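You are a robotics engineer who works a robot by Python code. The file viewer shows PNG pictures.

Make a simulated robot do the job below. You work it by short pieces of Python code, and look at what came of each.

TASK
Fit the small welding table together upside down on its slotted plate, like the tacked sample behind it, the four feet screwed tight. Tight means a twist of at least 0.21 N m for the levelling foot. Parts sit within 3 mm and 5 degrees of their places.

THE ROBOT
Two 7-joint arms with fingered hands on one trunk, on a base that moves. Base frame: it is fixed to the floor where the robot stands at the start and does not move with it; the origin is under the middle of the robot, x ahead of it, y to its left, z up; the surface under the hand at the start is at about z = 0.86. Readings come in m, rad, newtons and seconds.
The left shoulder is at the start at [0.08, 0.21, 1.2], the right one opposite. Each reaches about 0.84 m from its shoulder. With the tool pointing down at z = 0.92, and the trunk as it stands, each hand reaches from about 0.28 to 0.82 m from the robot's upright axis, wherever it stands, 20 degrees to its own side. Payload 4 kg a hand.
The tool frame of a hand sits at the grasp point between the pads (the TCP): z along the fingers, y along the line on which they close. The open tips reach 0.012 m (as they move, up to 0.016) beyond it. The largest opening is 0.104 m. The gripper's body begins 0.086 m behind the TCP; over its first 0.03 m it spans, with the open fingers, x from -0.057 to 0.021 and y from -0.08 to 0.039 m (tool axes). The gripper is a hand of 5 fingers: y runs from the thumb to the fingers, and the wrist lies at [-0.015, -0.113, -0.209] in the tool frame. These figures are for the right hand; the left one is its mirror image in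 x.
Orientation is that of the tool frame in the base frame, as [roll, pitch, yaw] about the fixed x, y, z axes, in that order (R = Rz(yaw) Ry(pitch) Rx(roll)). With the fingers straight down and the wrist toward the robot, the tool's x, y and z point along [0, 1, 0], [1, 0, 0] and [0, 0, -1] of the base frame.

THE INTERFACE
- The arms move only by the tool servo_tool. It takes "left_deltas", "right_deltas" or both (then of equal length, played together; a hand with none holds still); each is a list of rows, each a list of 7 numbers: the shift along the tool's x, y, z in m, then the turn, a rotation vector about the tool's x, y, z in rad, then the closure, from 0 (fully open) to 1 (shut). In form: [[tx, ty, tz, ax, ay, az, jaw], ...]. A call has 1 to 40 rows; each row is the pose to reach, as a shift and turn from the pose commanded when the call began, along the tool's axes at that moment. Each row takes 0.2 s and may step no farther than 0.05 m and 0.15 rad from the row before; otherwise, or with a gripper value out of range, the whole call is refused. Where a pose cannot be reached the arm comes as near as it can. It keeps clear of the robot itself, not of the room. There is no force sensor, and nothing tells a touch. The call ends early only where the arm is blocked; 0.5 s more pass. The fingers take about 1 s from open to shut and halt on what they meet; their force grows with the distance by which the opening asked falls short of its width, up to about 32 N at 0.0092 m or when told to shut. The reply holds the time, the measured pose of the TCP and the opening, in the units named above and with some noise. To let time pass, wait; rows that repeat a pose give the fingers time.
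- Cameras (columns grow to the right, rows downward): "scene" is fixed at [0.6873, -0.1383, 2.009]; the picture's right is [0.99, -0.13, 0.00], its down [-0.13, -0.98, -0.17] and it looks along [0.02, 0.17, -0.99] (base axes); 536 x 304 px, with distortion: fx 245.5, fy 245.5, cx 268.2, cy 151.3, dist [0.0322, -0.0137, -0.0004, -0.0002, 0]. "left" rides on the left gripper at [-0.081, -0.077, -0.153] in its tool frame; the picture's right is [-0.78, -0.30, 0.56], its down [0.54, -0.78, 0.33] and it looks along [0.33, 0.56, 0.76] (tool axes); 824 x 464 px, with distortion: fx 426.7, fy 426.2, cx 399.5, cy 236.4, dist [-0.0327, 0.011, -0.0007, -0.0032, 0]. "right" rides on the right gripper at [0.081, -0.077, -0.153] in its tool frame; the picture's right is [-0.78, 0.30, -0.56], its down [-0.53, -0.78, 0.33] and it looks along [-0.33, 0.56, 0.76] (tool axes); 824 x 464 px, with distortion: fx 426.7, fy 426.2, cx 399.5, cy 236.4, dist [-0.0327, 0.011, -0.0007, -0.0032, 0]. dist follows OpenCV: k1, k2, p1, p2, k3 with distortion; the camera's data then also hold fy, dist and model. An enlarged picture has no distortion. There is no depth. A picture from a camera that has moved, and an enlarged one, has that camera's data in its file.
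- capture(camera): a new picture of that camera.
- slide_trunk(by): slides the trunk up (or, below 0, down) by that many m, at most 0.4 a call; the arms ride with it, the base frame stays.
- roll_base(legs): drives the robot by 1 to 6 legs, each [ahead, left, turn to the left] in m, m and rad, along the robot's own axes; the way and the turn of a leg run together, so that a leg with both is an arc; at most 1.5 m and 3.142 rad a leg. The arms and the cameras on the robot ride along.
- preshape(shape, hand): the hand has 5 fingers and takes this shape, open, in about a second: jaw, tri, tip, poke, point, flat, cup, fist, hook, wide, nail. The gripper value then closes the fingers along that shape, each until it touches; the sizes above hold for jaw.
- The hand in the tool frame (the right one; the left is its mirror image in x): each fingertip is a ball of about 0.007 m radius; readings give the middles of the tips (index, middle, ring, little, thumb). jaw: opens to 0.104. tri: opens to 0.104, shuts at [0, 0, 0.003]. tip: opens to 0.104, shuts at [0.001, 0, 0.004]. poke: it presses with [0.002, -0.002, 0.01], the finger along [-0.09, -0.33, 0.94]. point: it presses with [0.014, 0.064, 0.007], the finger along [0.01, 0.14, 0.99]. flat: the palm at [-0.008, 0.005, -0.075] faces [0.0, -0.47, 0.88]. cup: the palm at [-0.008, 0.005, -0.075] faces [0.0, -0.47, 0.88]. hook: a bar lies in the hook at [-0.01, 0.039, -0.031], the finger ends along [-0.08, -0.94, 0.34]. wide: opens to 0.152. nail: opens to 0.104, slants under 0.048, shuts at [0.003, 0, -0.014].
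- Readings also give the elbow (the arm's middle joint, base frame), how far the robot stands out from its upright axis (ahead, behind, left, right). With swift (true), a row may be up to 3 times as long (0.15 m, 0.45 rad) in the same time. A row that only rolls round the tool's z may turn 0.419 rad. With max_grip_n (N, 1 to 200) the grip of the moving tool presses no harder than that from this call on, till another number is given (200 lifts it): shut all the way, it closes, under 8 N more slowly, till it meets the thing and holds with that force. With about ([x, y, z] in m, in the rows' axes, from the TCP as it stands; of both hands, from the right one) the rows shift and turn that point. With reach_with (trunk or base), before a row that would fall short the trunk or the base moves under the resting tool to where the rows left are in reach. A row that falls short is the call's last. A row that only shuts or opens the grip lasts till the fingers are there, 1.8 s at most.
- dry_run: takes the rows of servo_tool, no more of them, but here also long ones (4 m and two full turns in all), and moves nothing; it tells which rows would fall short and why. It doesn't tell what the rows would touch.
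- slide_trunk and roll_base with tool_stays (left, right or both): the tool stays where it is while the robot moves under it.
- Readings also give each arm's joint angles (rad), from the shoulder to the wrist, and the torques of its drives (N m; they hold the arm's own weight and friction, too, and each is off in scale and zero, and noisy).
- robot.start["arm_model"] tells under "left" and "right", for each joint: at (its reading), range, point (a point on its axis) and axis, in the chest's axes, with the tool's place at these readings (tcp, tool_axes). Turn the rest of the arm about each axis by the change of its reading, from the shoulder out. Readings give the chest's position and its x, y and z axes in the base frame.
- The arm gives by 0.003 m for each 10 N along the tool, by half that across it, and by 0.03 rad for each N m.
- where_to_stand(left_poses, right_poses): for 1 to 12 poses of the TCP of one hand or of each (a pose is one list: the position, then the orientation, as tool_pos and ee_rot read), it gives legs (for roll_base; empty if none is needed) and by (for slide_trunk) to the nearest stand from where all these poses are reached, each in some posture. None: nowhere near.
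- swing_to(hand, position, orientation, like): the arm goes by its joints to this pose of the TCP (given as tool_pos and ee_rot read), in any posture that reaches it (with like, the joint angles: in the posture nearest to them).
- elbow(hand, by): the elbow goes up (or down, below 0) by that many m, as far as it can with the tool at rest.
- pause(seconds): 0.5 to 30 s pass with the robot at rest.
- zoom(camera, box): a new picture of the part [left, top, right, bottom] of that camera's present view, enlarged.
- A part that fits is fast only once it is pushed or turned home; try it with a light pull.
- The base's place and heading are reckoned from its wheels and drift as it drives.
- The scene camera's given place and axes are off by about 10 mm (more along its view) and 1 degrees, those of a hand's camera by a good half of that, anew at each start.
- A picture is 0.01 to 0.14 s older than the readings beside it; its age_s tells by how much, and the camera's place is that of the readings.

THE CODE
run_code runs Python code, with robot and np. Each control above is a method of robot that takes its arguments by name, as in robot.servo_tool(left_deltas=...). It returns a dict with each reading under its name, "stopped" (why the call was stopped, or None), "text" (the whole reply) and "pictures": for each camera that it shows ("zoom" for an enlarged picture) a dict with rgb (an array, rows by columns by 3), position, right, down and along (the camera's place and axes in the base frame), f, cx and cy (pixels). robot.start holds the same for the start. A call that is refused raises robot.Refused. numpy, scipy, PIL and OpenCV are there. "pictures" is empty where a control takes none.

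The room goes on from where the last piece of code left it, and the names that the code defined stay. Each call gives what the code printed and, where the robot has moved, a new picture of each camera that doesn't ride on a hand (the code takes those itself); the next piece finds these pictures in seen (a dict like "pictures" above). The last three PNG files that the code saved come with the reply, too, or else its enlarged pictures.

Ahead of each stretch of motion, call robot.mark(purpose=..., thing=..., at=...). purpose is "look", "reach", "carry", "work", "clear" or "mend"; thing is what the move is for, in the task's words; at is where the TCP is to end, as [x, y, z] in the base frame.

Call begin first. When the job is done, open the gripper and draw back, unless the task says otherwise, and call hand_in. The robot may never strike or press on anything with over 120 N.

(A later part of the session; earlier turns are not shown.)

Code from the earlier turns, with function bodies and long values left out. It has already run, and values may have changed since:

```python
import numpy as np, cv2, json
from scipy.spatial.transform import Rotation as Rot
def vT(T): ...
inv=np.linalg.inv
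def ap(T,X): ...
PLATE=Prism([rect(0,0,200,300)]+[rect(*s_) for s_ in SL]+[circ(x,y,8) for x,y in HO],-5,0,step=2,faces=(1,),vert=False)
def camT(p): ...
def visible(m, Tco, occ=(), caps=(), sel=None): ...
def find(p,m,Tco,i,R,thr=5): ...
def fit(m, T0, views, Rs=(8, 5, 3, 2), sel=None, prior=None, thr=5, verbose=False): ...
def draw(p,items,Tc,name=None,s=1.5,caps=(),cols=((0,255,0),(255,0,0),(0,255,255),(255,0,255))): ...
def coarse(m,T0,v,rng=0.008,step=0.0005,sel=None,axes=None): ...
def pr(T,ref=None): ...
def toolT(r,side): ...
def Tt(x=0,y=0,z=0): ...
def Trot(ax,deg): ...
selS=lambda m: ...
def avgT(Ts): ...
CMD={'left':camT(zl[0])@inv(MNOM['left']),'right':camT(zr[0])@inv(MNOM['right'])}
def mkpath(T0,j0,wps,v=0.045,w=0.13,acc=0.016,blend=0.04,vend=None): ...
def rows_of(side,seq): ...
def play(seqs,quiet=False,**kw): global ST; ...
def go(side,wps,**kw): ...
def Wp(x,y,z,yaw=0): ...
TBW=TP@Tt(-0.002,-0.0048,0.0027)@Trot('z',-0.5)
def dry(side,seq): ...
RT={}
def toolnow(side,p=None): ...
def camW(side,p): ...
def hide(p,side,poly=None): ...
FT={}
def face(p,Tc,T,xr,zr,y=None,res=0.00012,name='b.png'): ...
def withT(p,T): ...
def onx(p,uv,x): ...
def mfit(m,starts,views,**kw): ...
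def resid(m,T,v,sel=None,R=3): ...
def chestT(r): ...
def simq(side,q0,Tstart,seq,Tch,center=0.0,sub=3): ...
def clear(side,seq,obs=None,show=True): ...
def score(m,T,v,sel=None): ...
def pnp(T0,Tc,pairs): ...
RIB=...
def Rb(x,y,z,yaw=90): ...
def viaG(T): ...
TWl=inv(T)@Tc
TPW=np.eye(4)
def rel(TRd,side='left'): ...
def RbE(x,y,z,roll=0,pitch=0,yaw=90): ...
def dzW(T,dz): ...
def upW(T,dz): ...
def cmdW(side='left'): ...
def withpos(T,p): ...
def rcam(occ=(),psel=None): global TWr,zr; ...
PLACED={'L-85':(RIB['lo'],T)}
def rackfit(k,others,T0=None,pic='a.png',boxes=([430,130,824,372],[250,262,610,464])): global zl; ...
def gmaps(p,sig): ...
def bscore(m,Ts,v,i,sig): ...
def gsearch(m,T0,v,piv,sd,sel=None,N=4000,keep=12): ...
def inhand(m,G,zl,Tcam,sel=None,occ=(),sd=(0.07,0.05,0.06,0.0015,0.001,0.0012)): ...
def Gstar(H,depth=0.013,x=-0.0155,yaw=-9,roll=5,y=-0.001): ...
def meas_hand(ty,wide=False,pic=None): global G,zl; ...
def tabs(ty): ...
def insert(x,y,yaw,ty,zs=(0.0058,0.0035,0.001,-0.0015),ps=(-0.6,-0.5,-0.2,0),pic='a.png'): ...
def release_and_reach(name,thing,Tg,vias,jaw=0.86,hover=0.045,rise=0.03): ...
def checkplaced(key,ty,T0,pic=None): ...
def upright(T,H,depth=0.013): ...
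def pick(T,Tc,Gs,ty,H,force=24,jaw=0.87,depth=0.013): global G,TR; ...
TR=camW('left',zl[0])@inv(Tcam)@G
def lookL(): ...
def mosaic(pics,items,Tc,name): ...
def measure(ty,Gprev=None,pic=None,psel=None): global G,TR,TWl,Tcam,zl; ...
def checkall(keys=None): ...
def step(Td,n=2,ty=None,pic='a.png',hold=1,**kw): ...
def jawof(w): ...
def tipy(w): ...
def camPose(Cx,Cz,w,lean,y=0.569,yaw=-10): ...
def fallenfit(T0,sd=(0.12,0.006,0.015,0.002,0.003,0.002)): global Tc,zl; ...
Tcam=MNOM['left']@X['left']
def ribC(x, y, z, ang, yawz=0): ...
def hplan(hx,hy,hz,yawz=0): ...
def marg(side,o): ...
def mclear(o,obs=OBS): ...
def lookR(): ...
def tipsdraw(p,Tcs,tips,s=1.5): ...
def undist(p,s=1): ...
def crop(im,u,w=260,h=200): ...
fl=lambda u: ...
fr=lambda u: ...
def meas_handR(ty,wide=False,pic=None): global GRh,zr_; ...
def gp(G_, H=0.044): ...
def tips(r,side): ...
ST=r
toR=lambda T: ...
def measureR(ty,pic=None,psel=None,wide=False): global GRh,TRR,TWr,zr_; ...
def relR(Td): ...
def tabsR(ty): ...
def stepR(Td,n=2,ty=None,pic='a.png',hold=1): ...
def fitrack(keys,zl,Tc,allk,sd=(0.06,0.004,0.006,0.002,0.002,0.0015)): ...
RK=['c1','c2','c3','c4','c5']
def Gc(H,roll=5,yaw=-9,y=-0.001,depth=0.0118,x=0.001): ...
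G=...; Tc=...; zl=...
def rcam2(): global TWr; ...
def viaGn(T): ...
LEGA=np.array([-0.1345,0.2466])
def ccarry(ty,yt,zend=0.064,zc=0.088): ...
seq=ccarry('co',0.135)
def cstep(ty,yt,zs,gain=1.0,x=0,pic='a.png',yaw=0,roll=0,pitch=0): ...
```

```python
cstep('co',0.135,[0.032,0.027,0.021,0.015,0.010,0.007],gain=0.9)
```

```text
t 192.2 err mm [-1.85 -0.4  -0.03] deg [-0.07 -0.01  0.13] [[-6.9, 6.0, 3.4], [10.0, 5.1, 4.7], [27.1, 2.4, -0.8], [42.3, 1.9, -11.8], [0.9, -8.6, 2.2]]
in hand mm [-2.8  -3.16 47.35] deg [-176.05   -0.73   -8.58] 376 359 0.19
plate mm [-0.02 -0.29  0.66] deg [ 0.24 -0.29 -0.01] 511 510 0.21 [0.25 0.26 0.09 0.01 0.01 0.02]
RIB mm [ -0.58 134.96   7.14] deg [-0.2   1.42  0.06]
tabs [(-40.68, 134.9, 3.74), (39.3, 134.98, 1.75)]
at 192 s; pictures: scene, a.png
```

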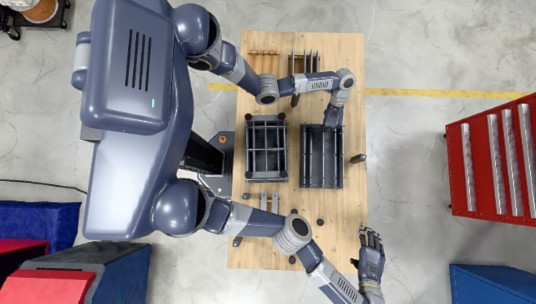

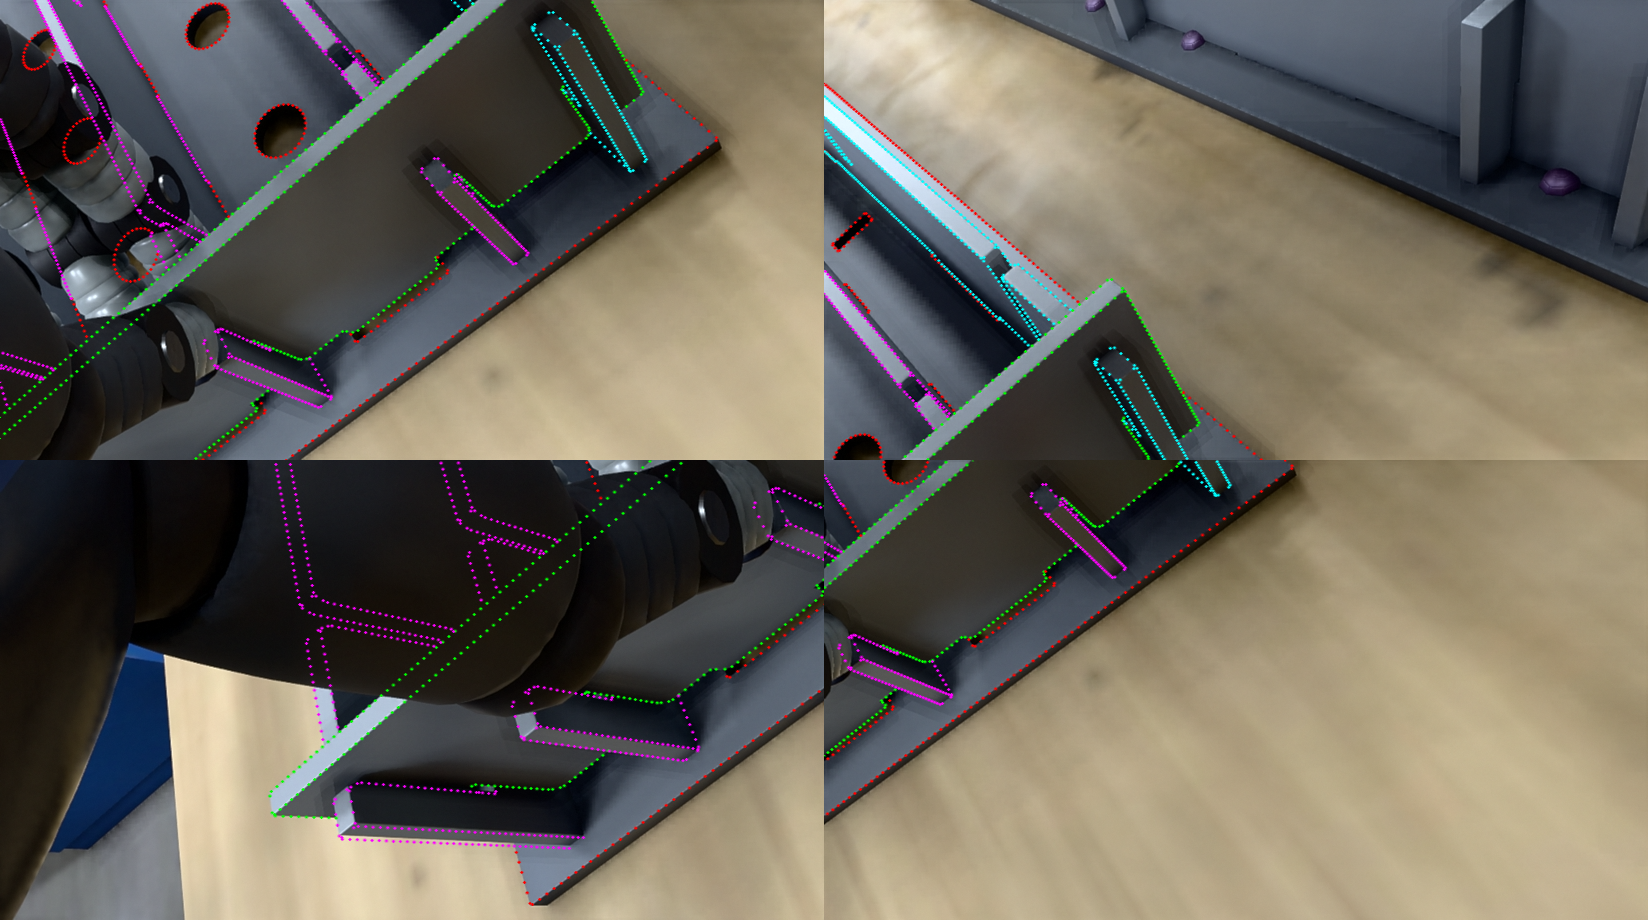

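```python
robot.mark(purpose='work',thing='outer cross rib (press home)',at=[float(a) for a in rel(RbE(0,0.135,0.002,0,0,0))[:3,3]])
cstep('co',0.135,[0.0045,0.0025,0.002],gain=0.9,x=-0.0001)
```

```text
t 193.1 err mm [-0.61  0.71 -3.47] deg [-0.03 -0.27  0.05] [[-7.9, 6.2, 3.7], [10.0, 5.1, 4.7], [27.1, 2.4, -0.8], [42.3, 1.9, -11.8], [0.9, -8.6, 2.2]]
in hand mm [-3.42 -2.79 47.33] deg [-176.34   -0.99   -8.69] 332 326 0.16
plate mm [-1.07 -0.06  1.11] deg [ 0.16 -0.31 -0.  ] 485 480 0.22 [0.31 0.29 0.11 0.01 0.02 0.03]
RIB mm [ -0.61 134.98   4.56] deg [-0.37  0.59  0.16]
tabs [(-40.65, 134.84, 0.57), (39.35, 135.06, -0.25)]
at 193 s; pictures: scene, a.png
```

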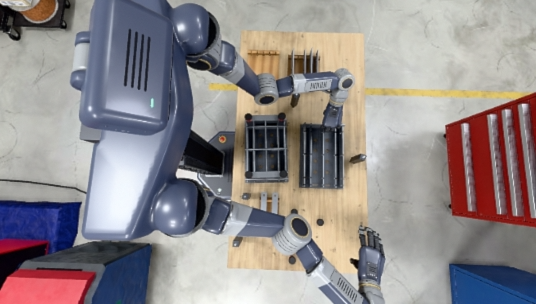

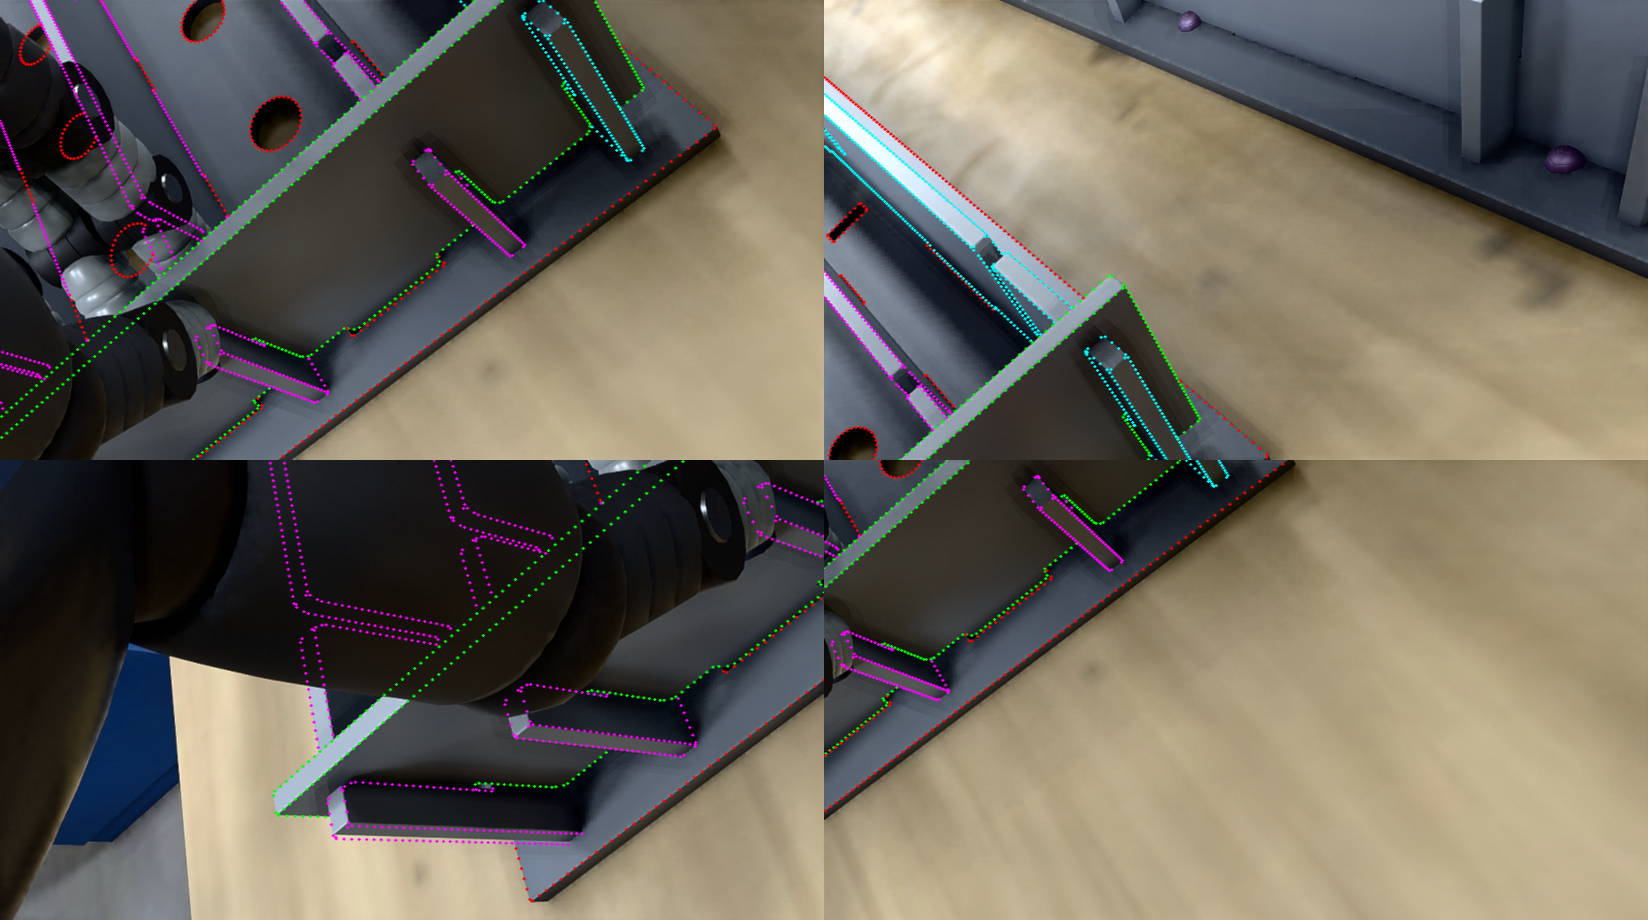

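```python
def mplaced(ty,T0,pic='a.png',sd=(0.02,0.015,0.005,0.0005,0.0005,0.003)):
    global TWl,zl
    occ=list(PLACED.values()); m=RIB[ty]; zl=lookL(); Tc=camW('left',zl[0])
    v=dict(pics=zl,T=Tc,occ=[(m,T0)]+occ)
    T,i2=mfit(PLATE,[coarse(PLATE,TPW@Tt(0,0,dz),v,0.004,0.0005) for dz in(0.001,0.003)],[v],Rs=(8,6,4,3,2,2)); TWl=TPW@inv(T)@Tc
    v=dict(pics=zl,T=TWl,occ=occ); sel=lambda m:m.P[:,2]>0.003
    Tr,info=mfit(m,[T0]+gsearch(m,T0,v,np.zeros(3),sd,sel),[v],Rs=(6,4,3,2,2),sel=sel)
    print('plate',pr(T),i2['n'],i2['inl'],i2['sg']); print('RIB',pr(Tr),info['n'],info['inl'],info['sg'])
    if pic: mosaic(zl,[(m,Tr),(PLATE,TPW)]+occ,TWl,pic)
    return Tr
play({'left':[(upW(CMD['left'],0.0025),1),(upW(CMD['left'],0.0035),0.88)]})
Tr=mplaced('co',RbE(0,0.135,0.001,0,0,0))
```

```text
t 194.0 left rows 2 err mm [-0.68  0.86 -0.75] deg [-0.15 -0.33  0.05] open 0.0066 elbowW [-0.268  0.205  0.271] q [-0.042, 0.663, 0.295, 0.812, 0.497, -1.677, -1.911] chest 1.3884
plate mm [-0.98 -0.47  1.96] deg [ 0.18 -0.36 -0.03] 486 483 0.2
RIB mm [ -0.16 135.1   -0.03] deg [-0.07  0.05  0.2 ] 337 328 0.15
at 194 s; pictures: scene, a.png
```

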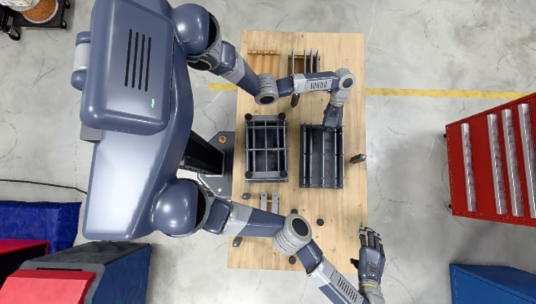

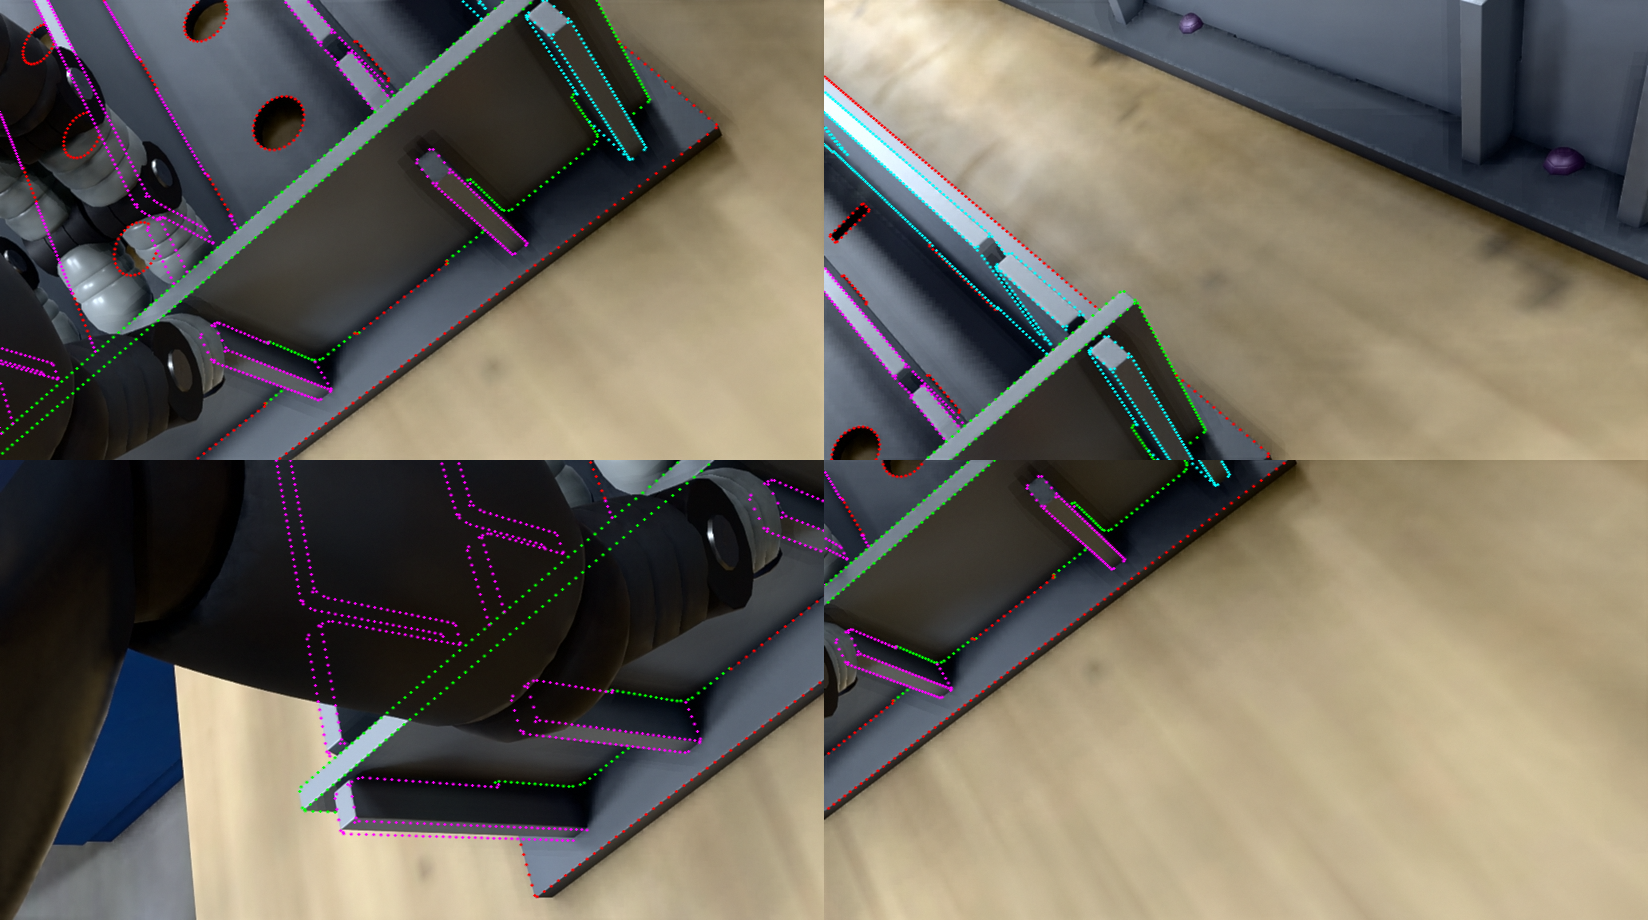

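```python
PLACED['C+135']=(RIB['co'],Tr); RK.remove('c2')
HH={'ci':0.044,'co':0.056,'li':0.044,'lo':0.056}
def toRack(k,roll=5,check=True):
    ty=RT[k][0]; Gs=Gc(HH[ty],roll=roll,yaw=-9); Tp=Tt(0.0015,-0.0015,0)@FT[k]@Tt(0,0,0.024)@inv(Gs); T0=cmdW(); p0=T0[:3,3]
    zc=0.105
    wps=[(TBW@withpos(T0,[p0[0],p0[1],0.085]),0.86),(TBW@Wp(0.0,0.5*(max(p0[1],0.1)+0.36),zc,-62),0.84),(TBW@withpos(Tp,Tp[:3,3]+[0.005,-0.005,0.02]),0.84),(TBW@Tp,0.84)]
    seq=go('left',wps,acc=0.012,w=0.13,blend=0.04); o=clear('left',seq); print(marg('left',o))
    Hb=np.array([[x,y,z] for x in(-0.02,0.055) for y in(-0.035,0.045) for z in (0.0,-0.03,-0.06)]+[[0,-0.08,-0.09],[-0.1,-0.09,-0.14]])
    d=min(np.sqrt(((ap(inv(TBW)@T,Hb)[:,:2]-LEGA)**2).sum(1)+np.maximum(ap(inv(TBW)@T,Hb)[:,2]-0.143,0)**2).min() for T,j in seq); print('leg',round(d,3),'z',np.round([(inv(TBW)@T)[2,3] for T,j in seq],3))
    robot.mark(purpose='reach',thing=('outer' if ty=='co' else 'inner')+' cross rib',at=[float(a) for a in (TBW@FT[k]@inv(Gs))[:3,3]])
    assert d>0.035
    play({'left':seq})
    global zl,Tc
    zl=lookL(); Tc=camW('left',zl[0]); fitrack([k],zl,Tc,RK,sd=(0.05,0.004,0.006,0.002,0.002,0.0015))
    mosaic(zl,[(RIB[RT[j][0]],FT[j]) for j in [k]+[j for j in RK if j!=k]],Tc,'a.png')
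toRack('c1',roll=8)
```

```text
rows 17 min clear 0.102 at 10 min margin 0.26 end q [ 0.18  0.07  0.75  1.63  0.54 -1.38 -1.13] elbow [-0.427  0.2    0.221]
(np.float64(0.26), 2, 5, np.float64(0.63))
leg 0.069 z [0.062 0.079 0.087 0.091 0.095 0.099 0.103 0.104 0.102 0.099 0.097 0.095 0.093 0.091 0.088 0.075 0.069]
t 197.8 left rows 17 err mm [ 0.28 -2.09 -1.25] deg [ 0.11 -0.21  0.32] open 0.0171 elbowW [-0.431  0.204  0.221] q [0.178, 0.066, 0.752, 1.644, 0.545, -1.388, -1.129] chest 1.3891
c1 mm [-149.89  411.51    8.26] deg [ 6.74 -0.31 89.87] 607 567 0.23 top [-144.7  411.3   52. ]
at 198 s; pictures: scene, a.png
```

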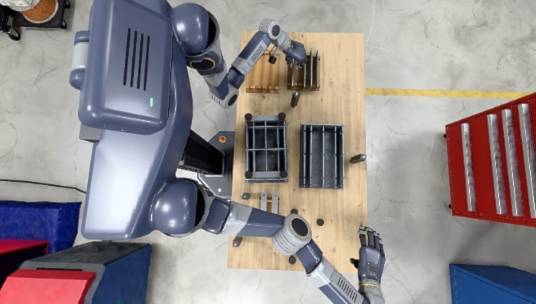

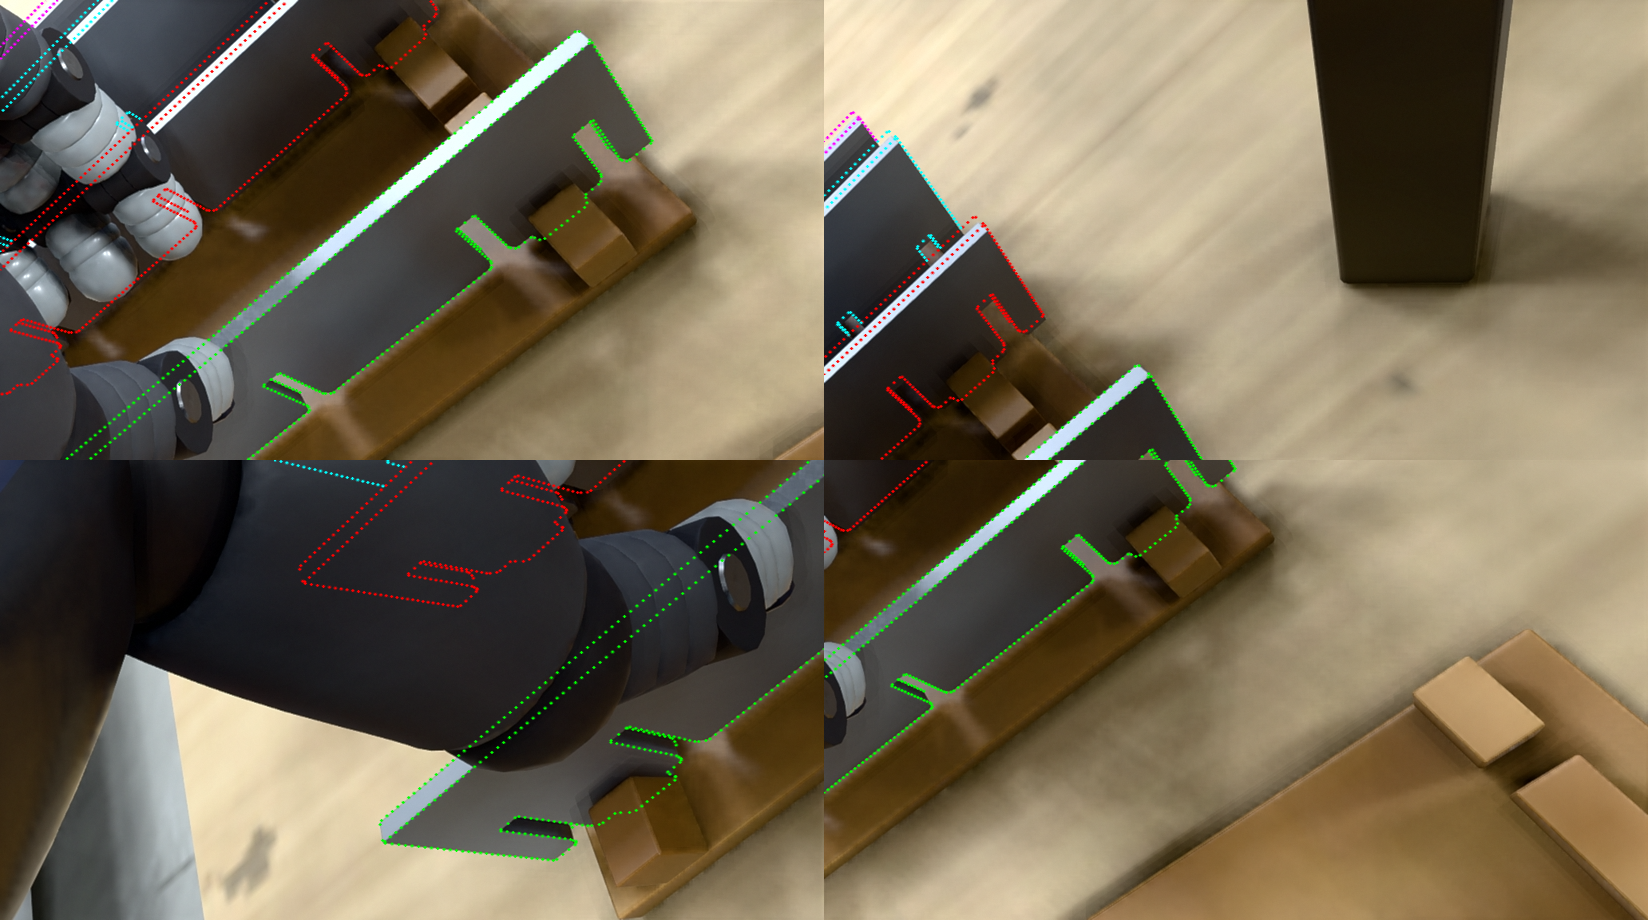

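```python
def cpick(k,roll=5,depth=0.0113,y=-0.0005):
    global G,zl,Tc
    ty=RT[k][0]; H=HH[ty]; Gs=Gc(H,roll=roll,yaw=-9,depth=depth,y=y,x=0.0012)
    Tg=CMD['left']@Tcam@inv(Tc)@FT[k]@inv(Gs)
    T0=CMD['left']; d=vT(inv(T0)@Tg); print('step',np.round(d[3:]*1e3,1))
    seq=go('left',[(Tg@Gs@Tt(0,0,0.016)@inv(Gs),0.85),(Tg,0.86)],v=0.012,acc=0.008,blend=0.005)
    play({'left':seq},quiet=True)
    zl=lookL(); Tc=camW('left',zl[0]); fitrack([k],zl,Tc,RK,sd=(0.03,0.003,0.004,0.0015,0.0015,0.001)); G=Tcam@inv(Tc)@FT[k]; print(pr(G),gp(G,H))
    a=ap(G,[0,0,0]); dd=G[:3,2]; s=(0.003-a[2])/dd[2]; q=a+s*dd
    assert abs(q[0])<0.0045 and abs(q[1]+0.001)<0.003 and 0.009<H-s<0.0145
    play({'left':[(CMD['left'],1)]},max_grip_n=17,quiet=True)
    meas_hand(ty); print(gp(G,H),tips(ST,'left'))
    Tn=cmdW()@G; p0=Tn[:3,3]; e=Rot.from_matrix(Tn[:3,:3]).as_euler('xyz',degrees=True)
    Gn=Gc(H,roll=5,yaw=-10,x=0,depth=0.0112); Gn[:3,3]+=ap(G,[0,0,H-0.012])-ap(Gn,[0,0,H-0.012]); dx=0.001*e[0]/8
    vg=lambda T:(TBW@T@inv(Gn),1)
    seq=go('left',[vg(RbE(p0[0]+dx,p0[1],p0[2]+0.006,e[0]/8,0,90)),vg(RbE(p0[0]+dx,p0[1],p0[2]+0.035,0,0,90))],v=0.014,acc=0.006,blend=0.004)
    robot.mark(purpose='carry',thing=('outer' if ty=='co' else 'inner')+' cross rib',at=[float(a) for a in (TBW@Wp(0,TY[k],H-0.008))[:3,3]])
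    play({'left':seq},quiet=True); meas_hand(ty,pic='a.png'); print(gp(G,H),tips(ST,'left'))
TY={'c1':-0.105,'c4':-0.135,'c3':0.0,'c5':0.105}
cpick('c1',roll=7)
seq=ccarry('ci',-0.105); dry('left',seq)
```

```text
step [-0.3 -3.6 26. ]
c1 mm [-148.73  411.44    8.57] deg [ 6.71 -0.34 89.92] 444 431 0.24 top [-143.6  411.2   52.3]
mm [-0.14 -4.6  34.34] deg [-172.59   -0.07   -8.8 ] notch x 0.5 y -0.6 depth 12.4
in hand mm [-0.01 -4.29 33.01] deg [-173.58   -0.05   -8.8 ] 603 582 0.27
notch x 0.5 y -1.0 depth 13.8 [[-7.0, 6.5, 4.2], [10.8, 4.4, 4.2], [28.7, 1.5, 1.8], [41.6, 1.9, -12.1], [-0.8, -8.6, 2.4]]
in hand mm [ 0.71 -4.03 33.14] deg [-174.59    1.11  -15.89] 635 571 0.34
notch x 0.9 y -1.1 depth 13.7 [[-4.4, 6.6, 3.9], [10.4, 2.9, 3.9], [27.0, -1.1, 0.1], [41.3, 0.6, -12.0], [-0.8, -8.6, 2.4]]
rows 23 min clear 0.107 at 4 min margin 0.21 end q [-0.45  0.91  0.23  0.51  0.57 -1.41 -1.65] elbow [-0.236  0.112  0.323]
(np.float64(0.21), 12, 5, np.float64(0.48))
leg 0.048 z [0.045 0.059 0.078 0.085 0.086 0.087 0.089 0.089 0.089 0.089 0.088 0.088 0.088 0.087 0.087 0.086 0.085 0.085 0.084 0.082 0.074 0.065 0.06 ]
x [-0.148 -0.148 -0.143 -0.12  -0.085 -0.05  -0.016  0.003  0.006  0.006  0.007  0.007  0.008  0.007  0.006  0.005  0.004  0.002  0.001  0.     0.     0.
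  0.   ]
every row is in reach
left fingertips at the last pose, as now bent (base frame): [[0.912, -0.131, 0.961], [0.928, -0.134, 0.961], [0.944, -0.137, 0.965], [0.957, -0.145, 0.977], [0.922, -0.119, 0.962]]
at 202 s; pictures: scene, a.png
```

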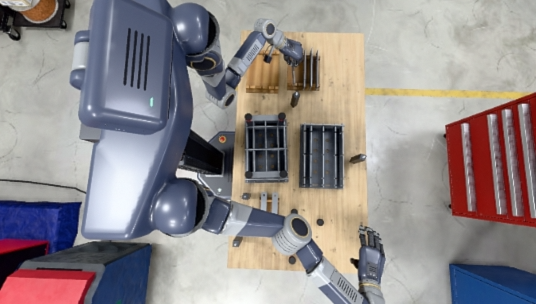

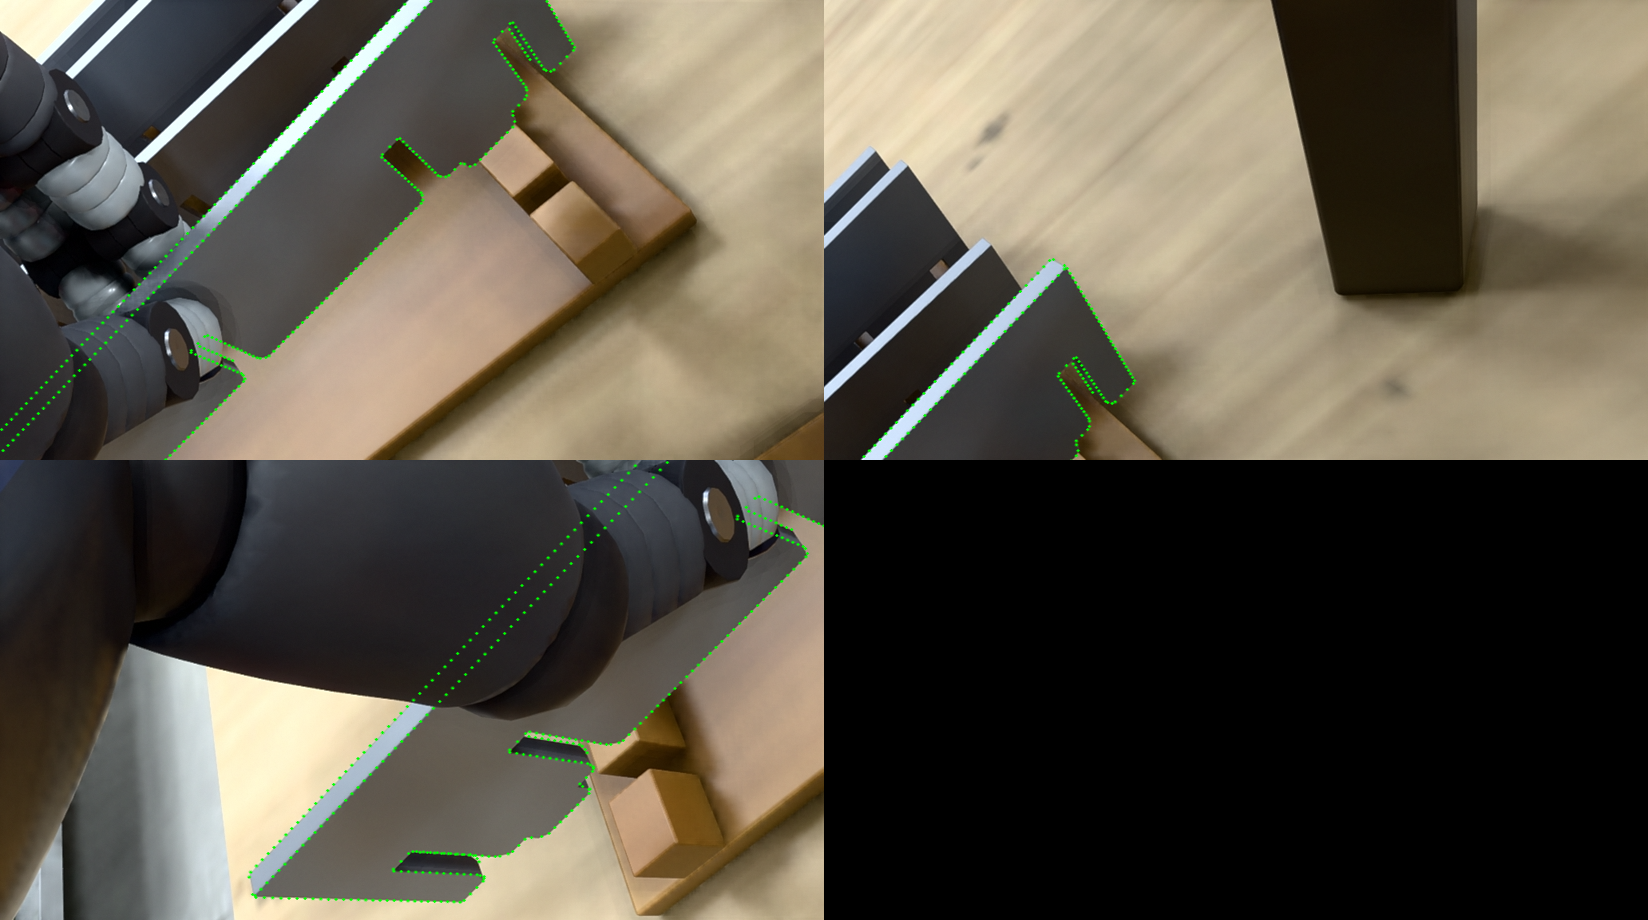

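```python
play({'left':seq})
measure('ci',pic='a.png'); tabs('ci')
```

```text
t 207.6 left rows 23 err mm [0.99 1.3  0.5 ] deg [-0.09 -0.12 -0.12] open 0.0002 elbowW [-0.236  0.113  0.318] q [-0.459, 0.894, 0.23, 0.55, 0.569, -1.428, -1.634] chest 1.3889
in hand mm [ 0.27 -3.93 37.63] deg [-174.22   -1.17  -14.51] 537 495 0.36
plate mm [ 0.13 -0.49  1.84] deg [ 0.19 -0.42 -0.04] 469 444 0.4 [0.79 0.76 0.29 0.02 0.02 0.09]
RIB mm [   1.04 -106.34   57.28] deg [ 0.1   2.58 -1.62]
tabs [(-76.05, -104.15, 56.36), (77.73, -108.49, 49.42)]
at 208 s; pictures: scene, a.png
```

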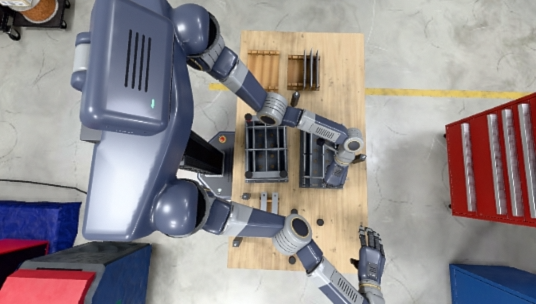

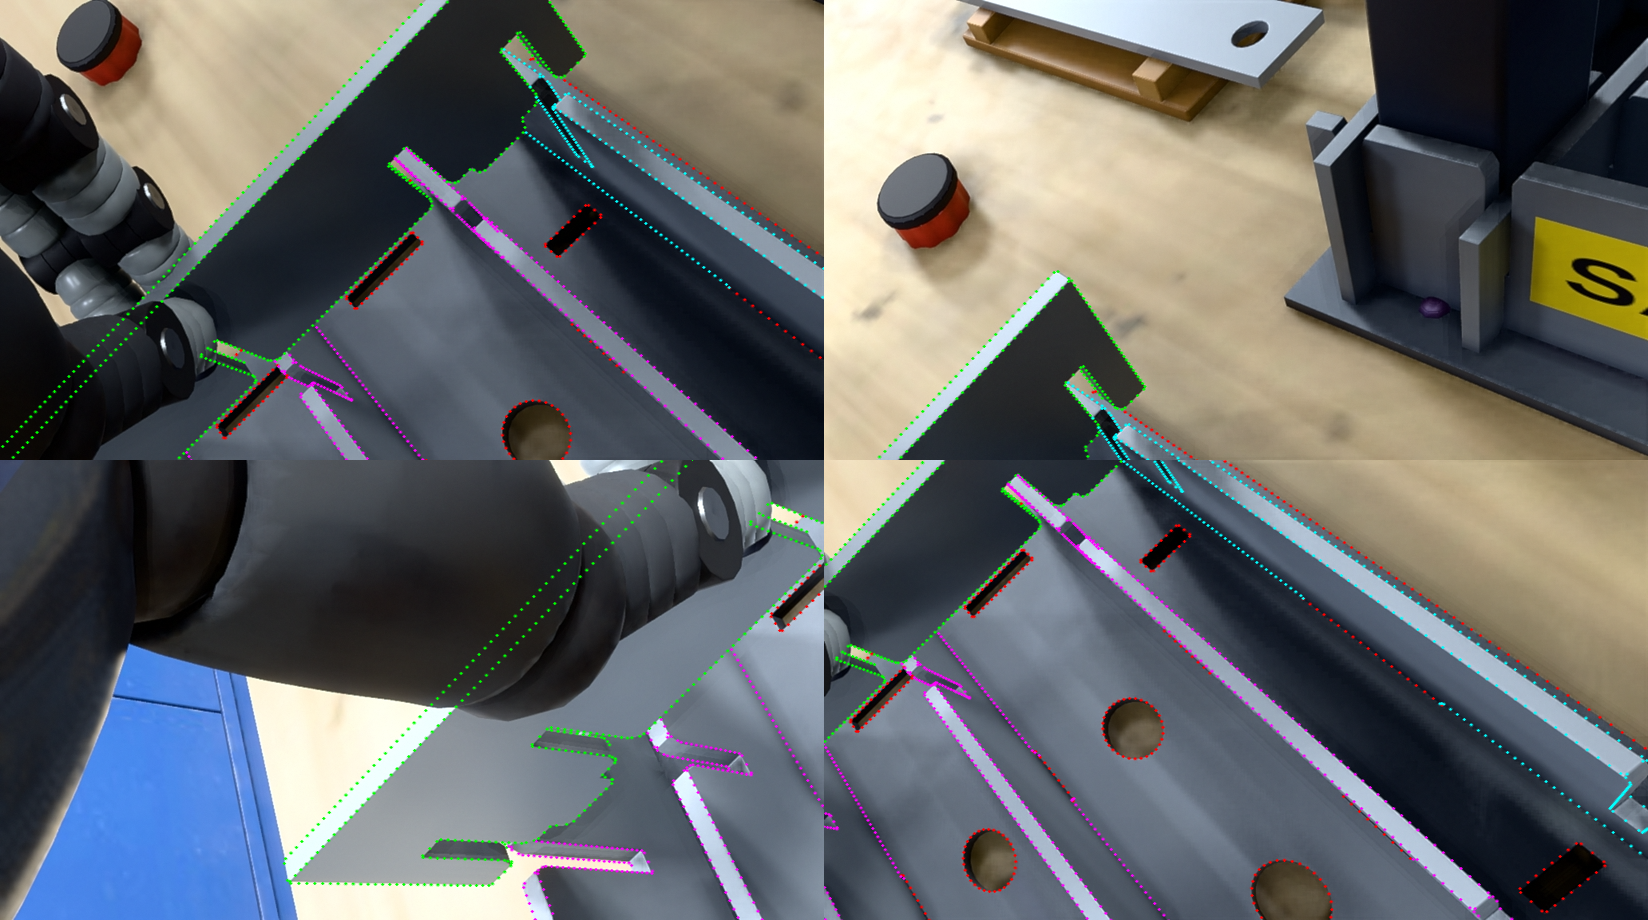

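```python
cstep('ci',-0.105,[0.057,0.050,0.042,0.0365],gain=1.0); print(gp(G,0.044))
```

```text
t 208.9 err mm [-0.57 -0.42  1.65] deg [-0.04 -0.2  -0.08] [[-3.1, 6.8, 4.8], [11.4, 5.2, 3.8], [27.8, 0.4, 0.3], [41.3, 0.6, -12.0], [-0.1, -8.7, 1.6]]
in hand mm [ 0.21 -3.47 38.01] deg [-174.43   -1.48  -14.64] 444 413 0.29
plate mm [-0.5  -0.75  3.66] deg [ 0.29 -0.46  0.09] 328 317 0.31 [1.04 0.5  0.19 0.02 0.01 0.09]
RIB mm [  -0.79 -104.91   35.44] deg [-0.24  0.46  0.09]
tabs [(-77.82, -105.04, 31.66), (76.17, -104.81, 30.43)]
notch x 1.9 y -0.4 depth 8.8
at 209 s; pictures: scene, a.png
```

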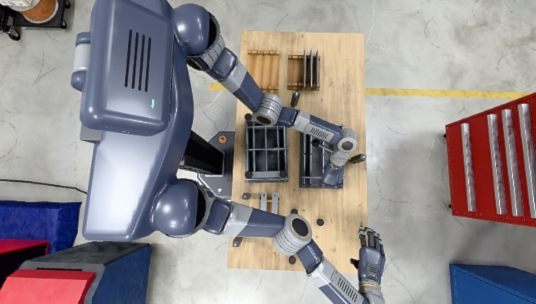

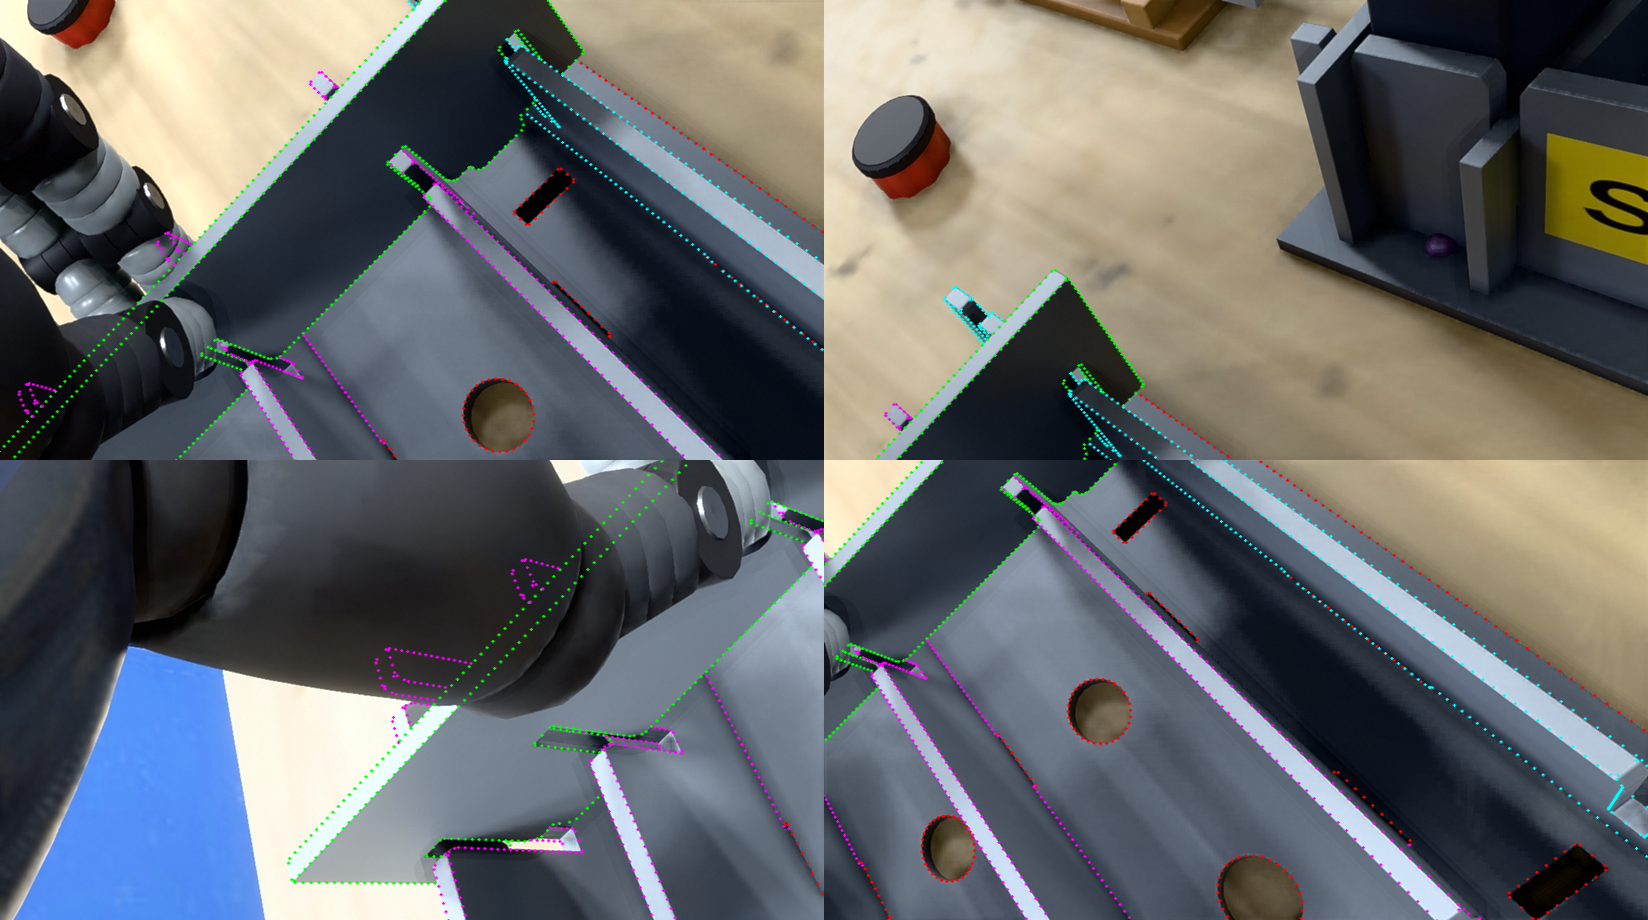

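```python
robot.mark(purpose='work',thing='inner cross rib (slide home)',at=[float(a) for a in rel(RbE(0,-0.105,0.013,0,0,0))[:3,3]])
cstep('ci',-0.105,[0.032,0.027,0.021,0.016,0.0135],gain=0.9); print(gp(G,0.044))
```

```text
t 210.1 err mm [-1.48  0.76  0.44] deg [-0.12 -0.19 -0.17] [[-3.1, 6.8, 4.8], [11.4, 5.2, 3.8], [27.8, 0.4, 0.3], [41.3, 0.6, -12.0], [-0.1, -8.6, 3.2]]
in hand mm [ 0.34 -3.6  38.12] deg [-174.33   -1.5   -14.56] 315 309 0.25
plate mm [-1.19 -0.14  1.68] deg [ 0.28 -0.38  0.02] 293 280 0.33 [1.06 0.61 0.24 0.02 0.02 0.09]
RIB mm [   0.01 -104.92   14.83] deg [-0.   -0.02  0.02]
tabs [(-76.99, -104.95, 10.4), (77.01, -104.9, 10.45)]
notch x 2.1 y -0.5 depth 8.7
at 210 s; pictures: scene, a.png
```

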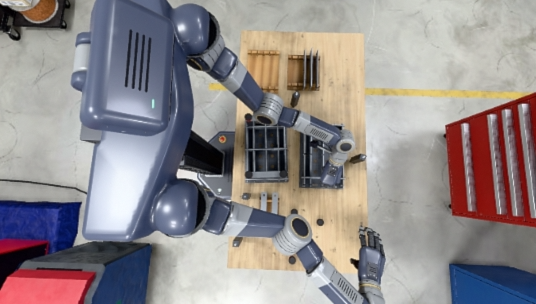

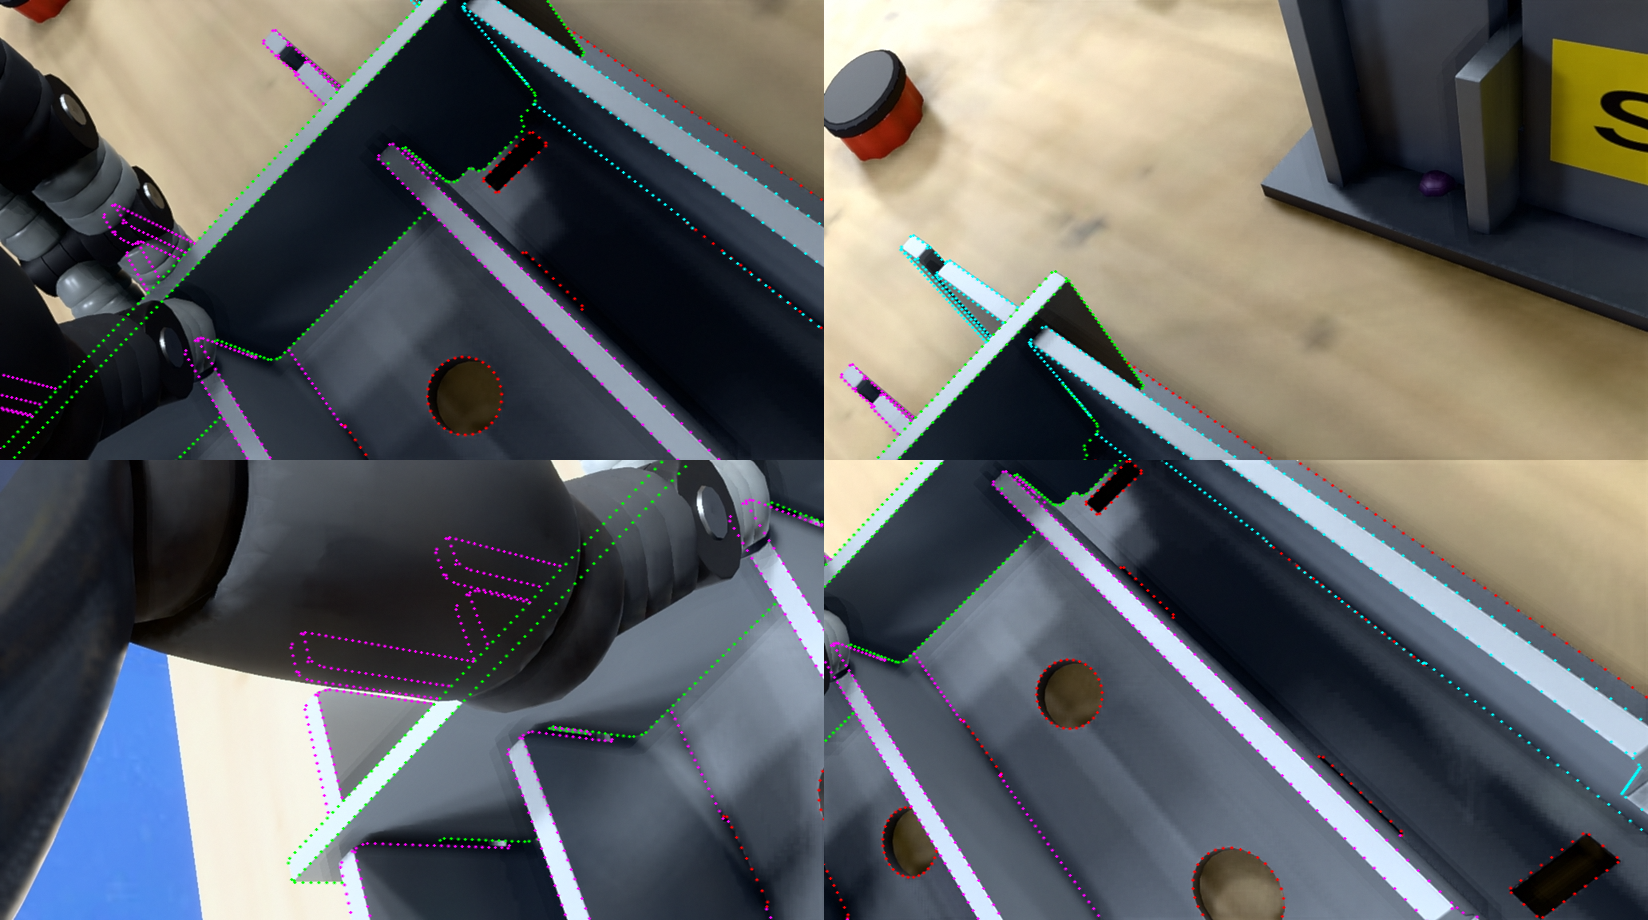

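```python
play({'left':[(upW(CMD['left'],-0.0012),1),(upW(CMD['left'],-0.0012),0.88)]})
Tr=mplaced('ci',RbE(0,-0.105,0.001,0,0,0))
```

```text
t 211.8 left rows 2 err mm [-1.63  2.96 -1.9 ] deg [-0.29 -0.14 -0.17] open 0.015 elbowW [-0.253  0.119  0.305] q [-0.469, 0.831, 0.234, 0.52, 0.578, -1.297, -1.7] chest 1.39
plate mm [-0.24  0.63  3.63] deg [ 0.18 -0.48  0.09] 343 325 0.34
RIB mm [  -0.17 -105.41   -0.54] deg [0.11 0.   0.05] 301 300 0.18
at 212 s; pictures: scene, a.png
```

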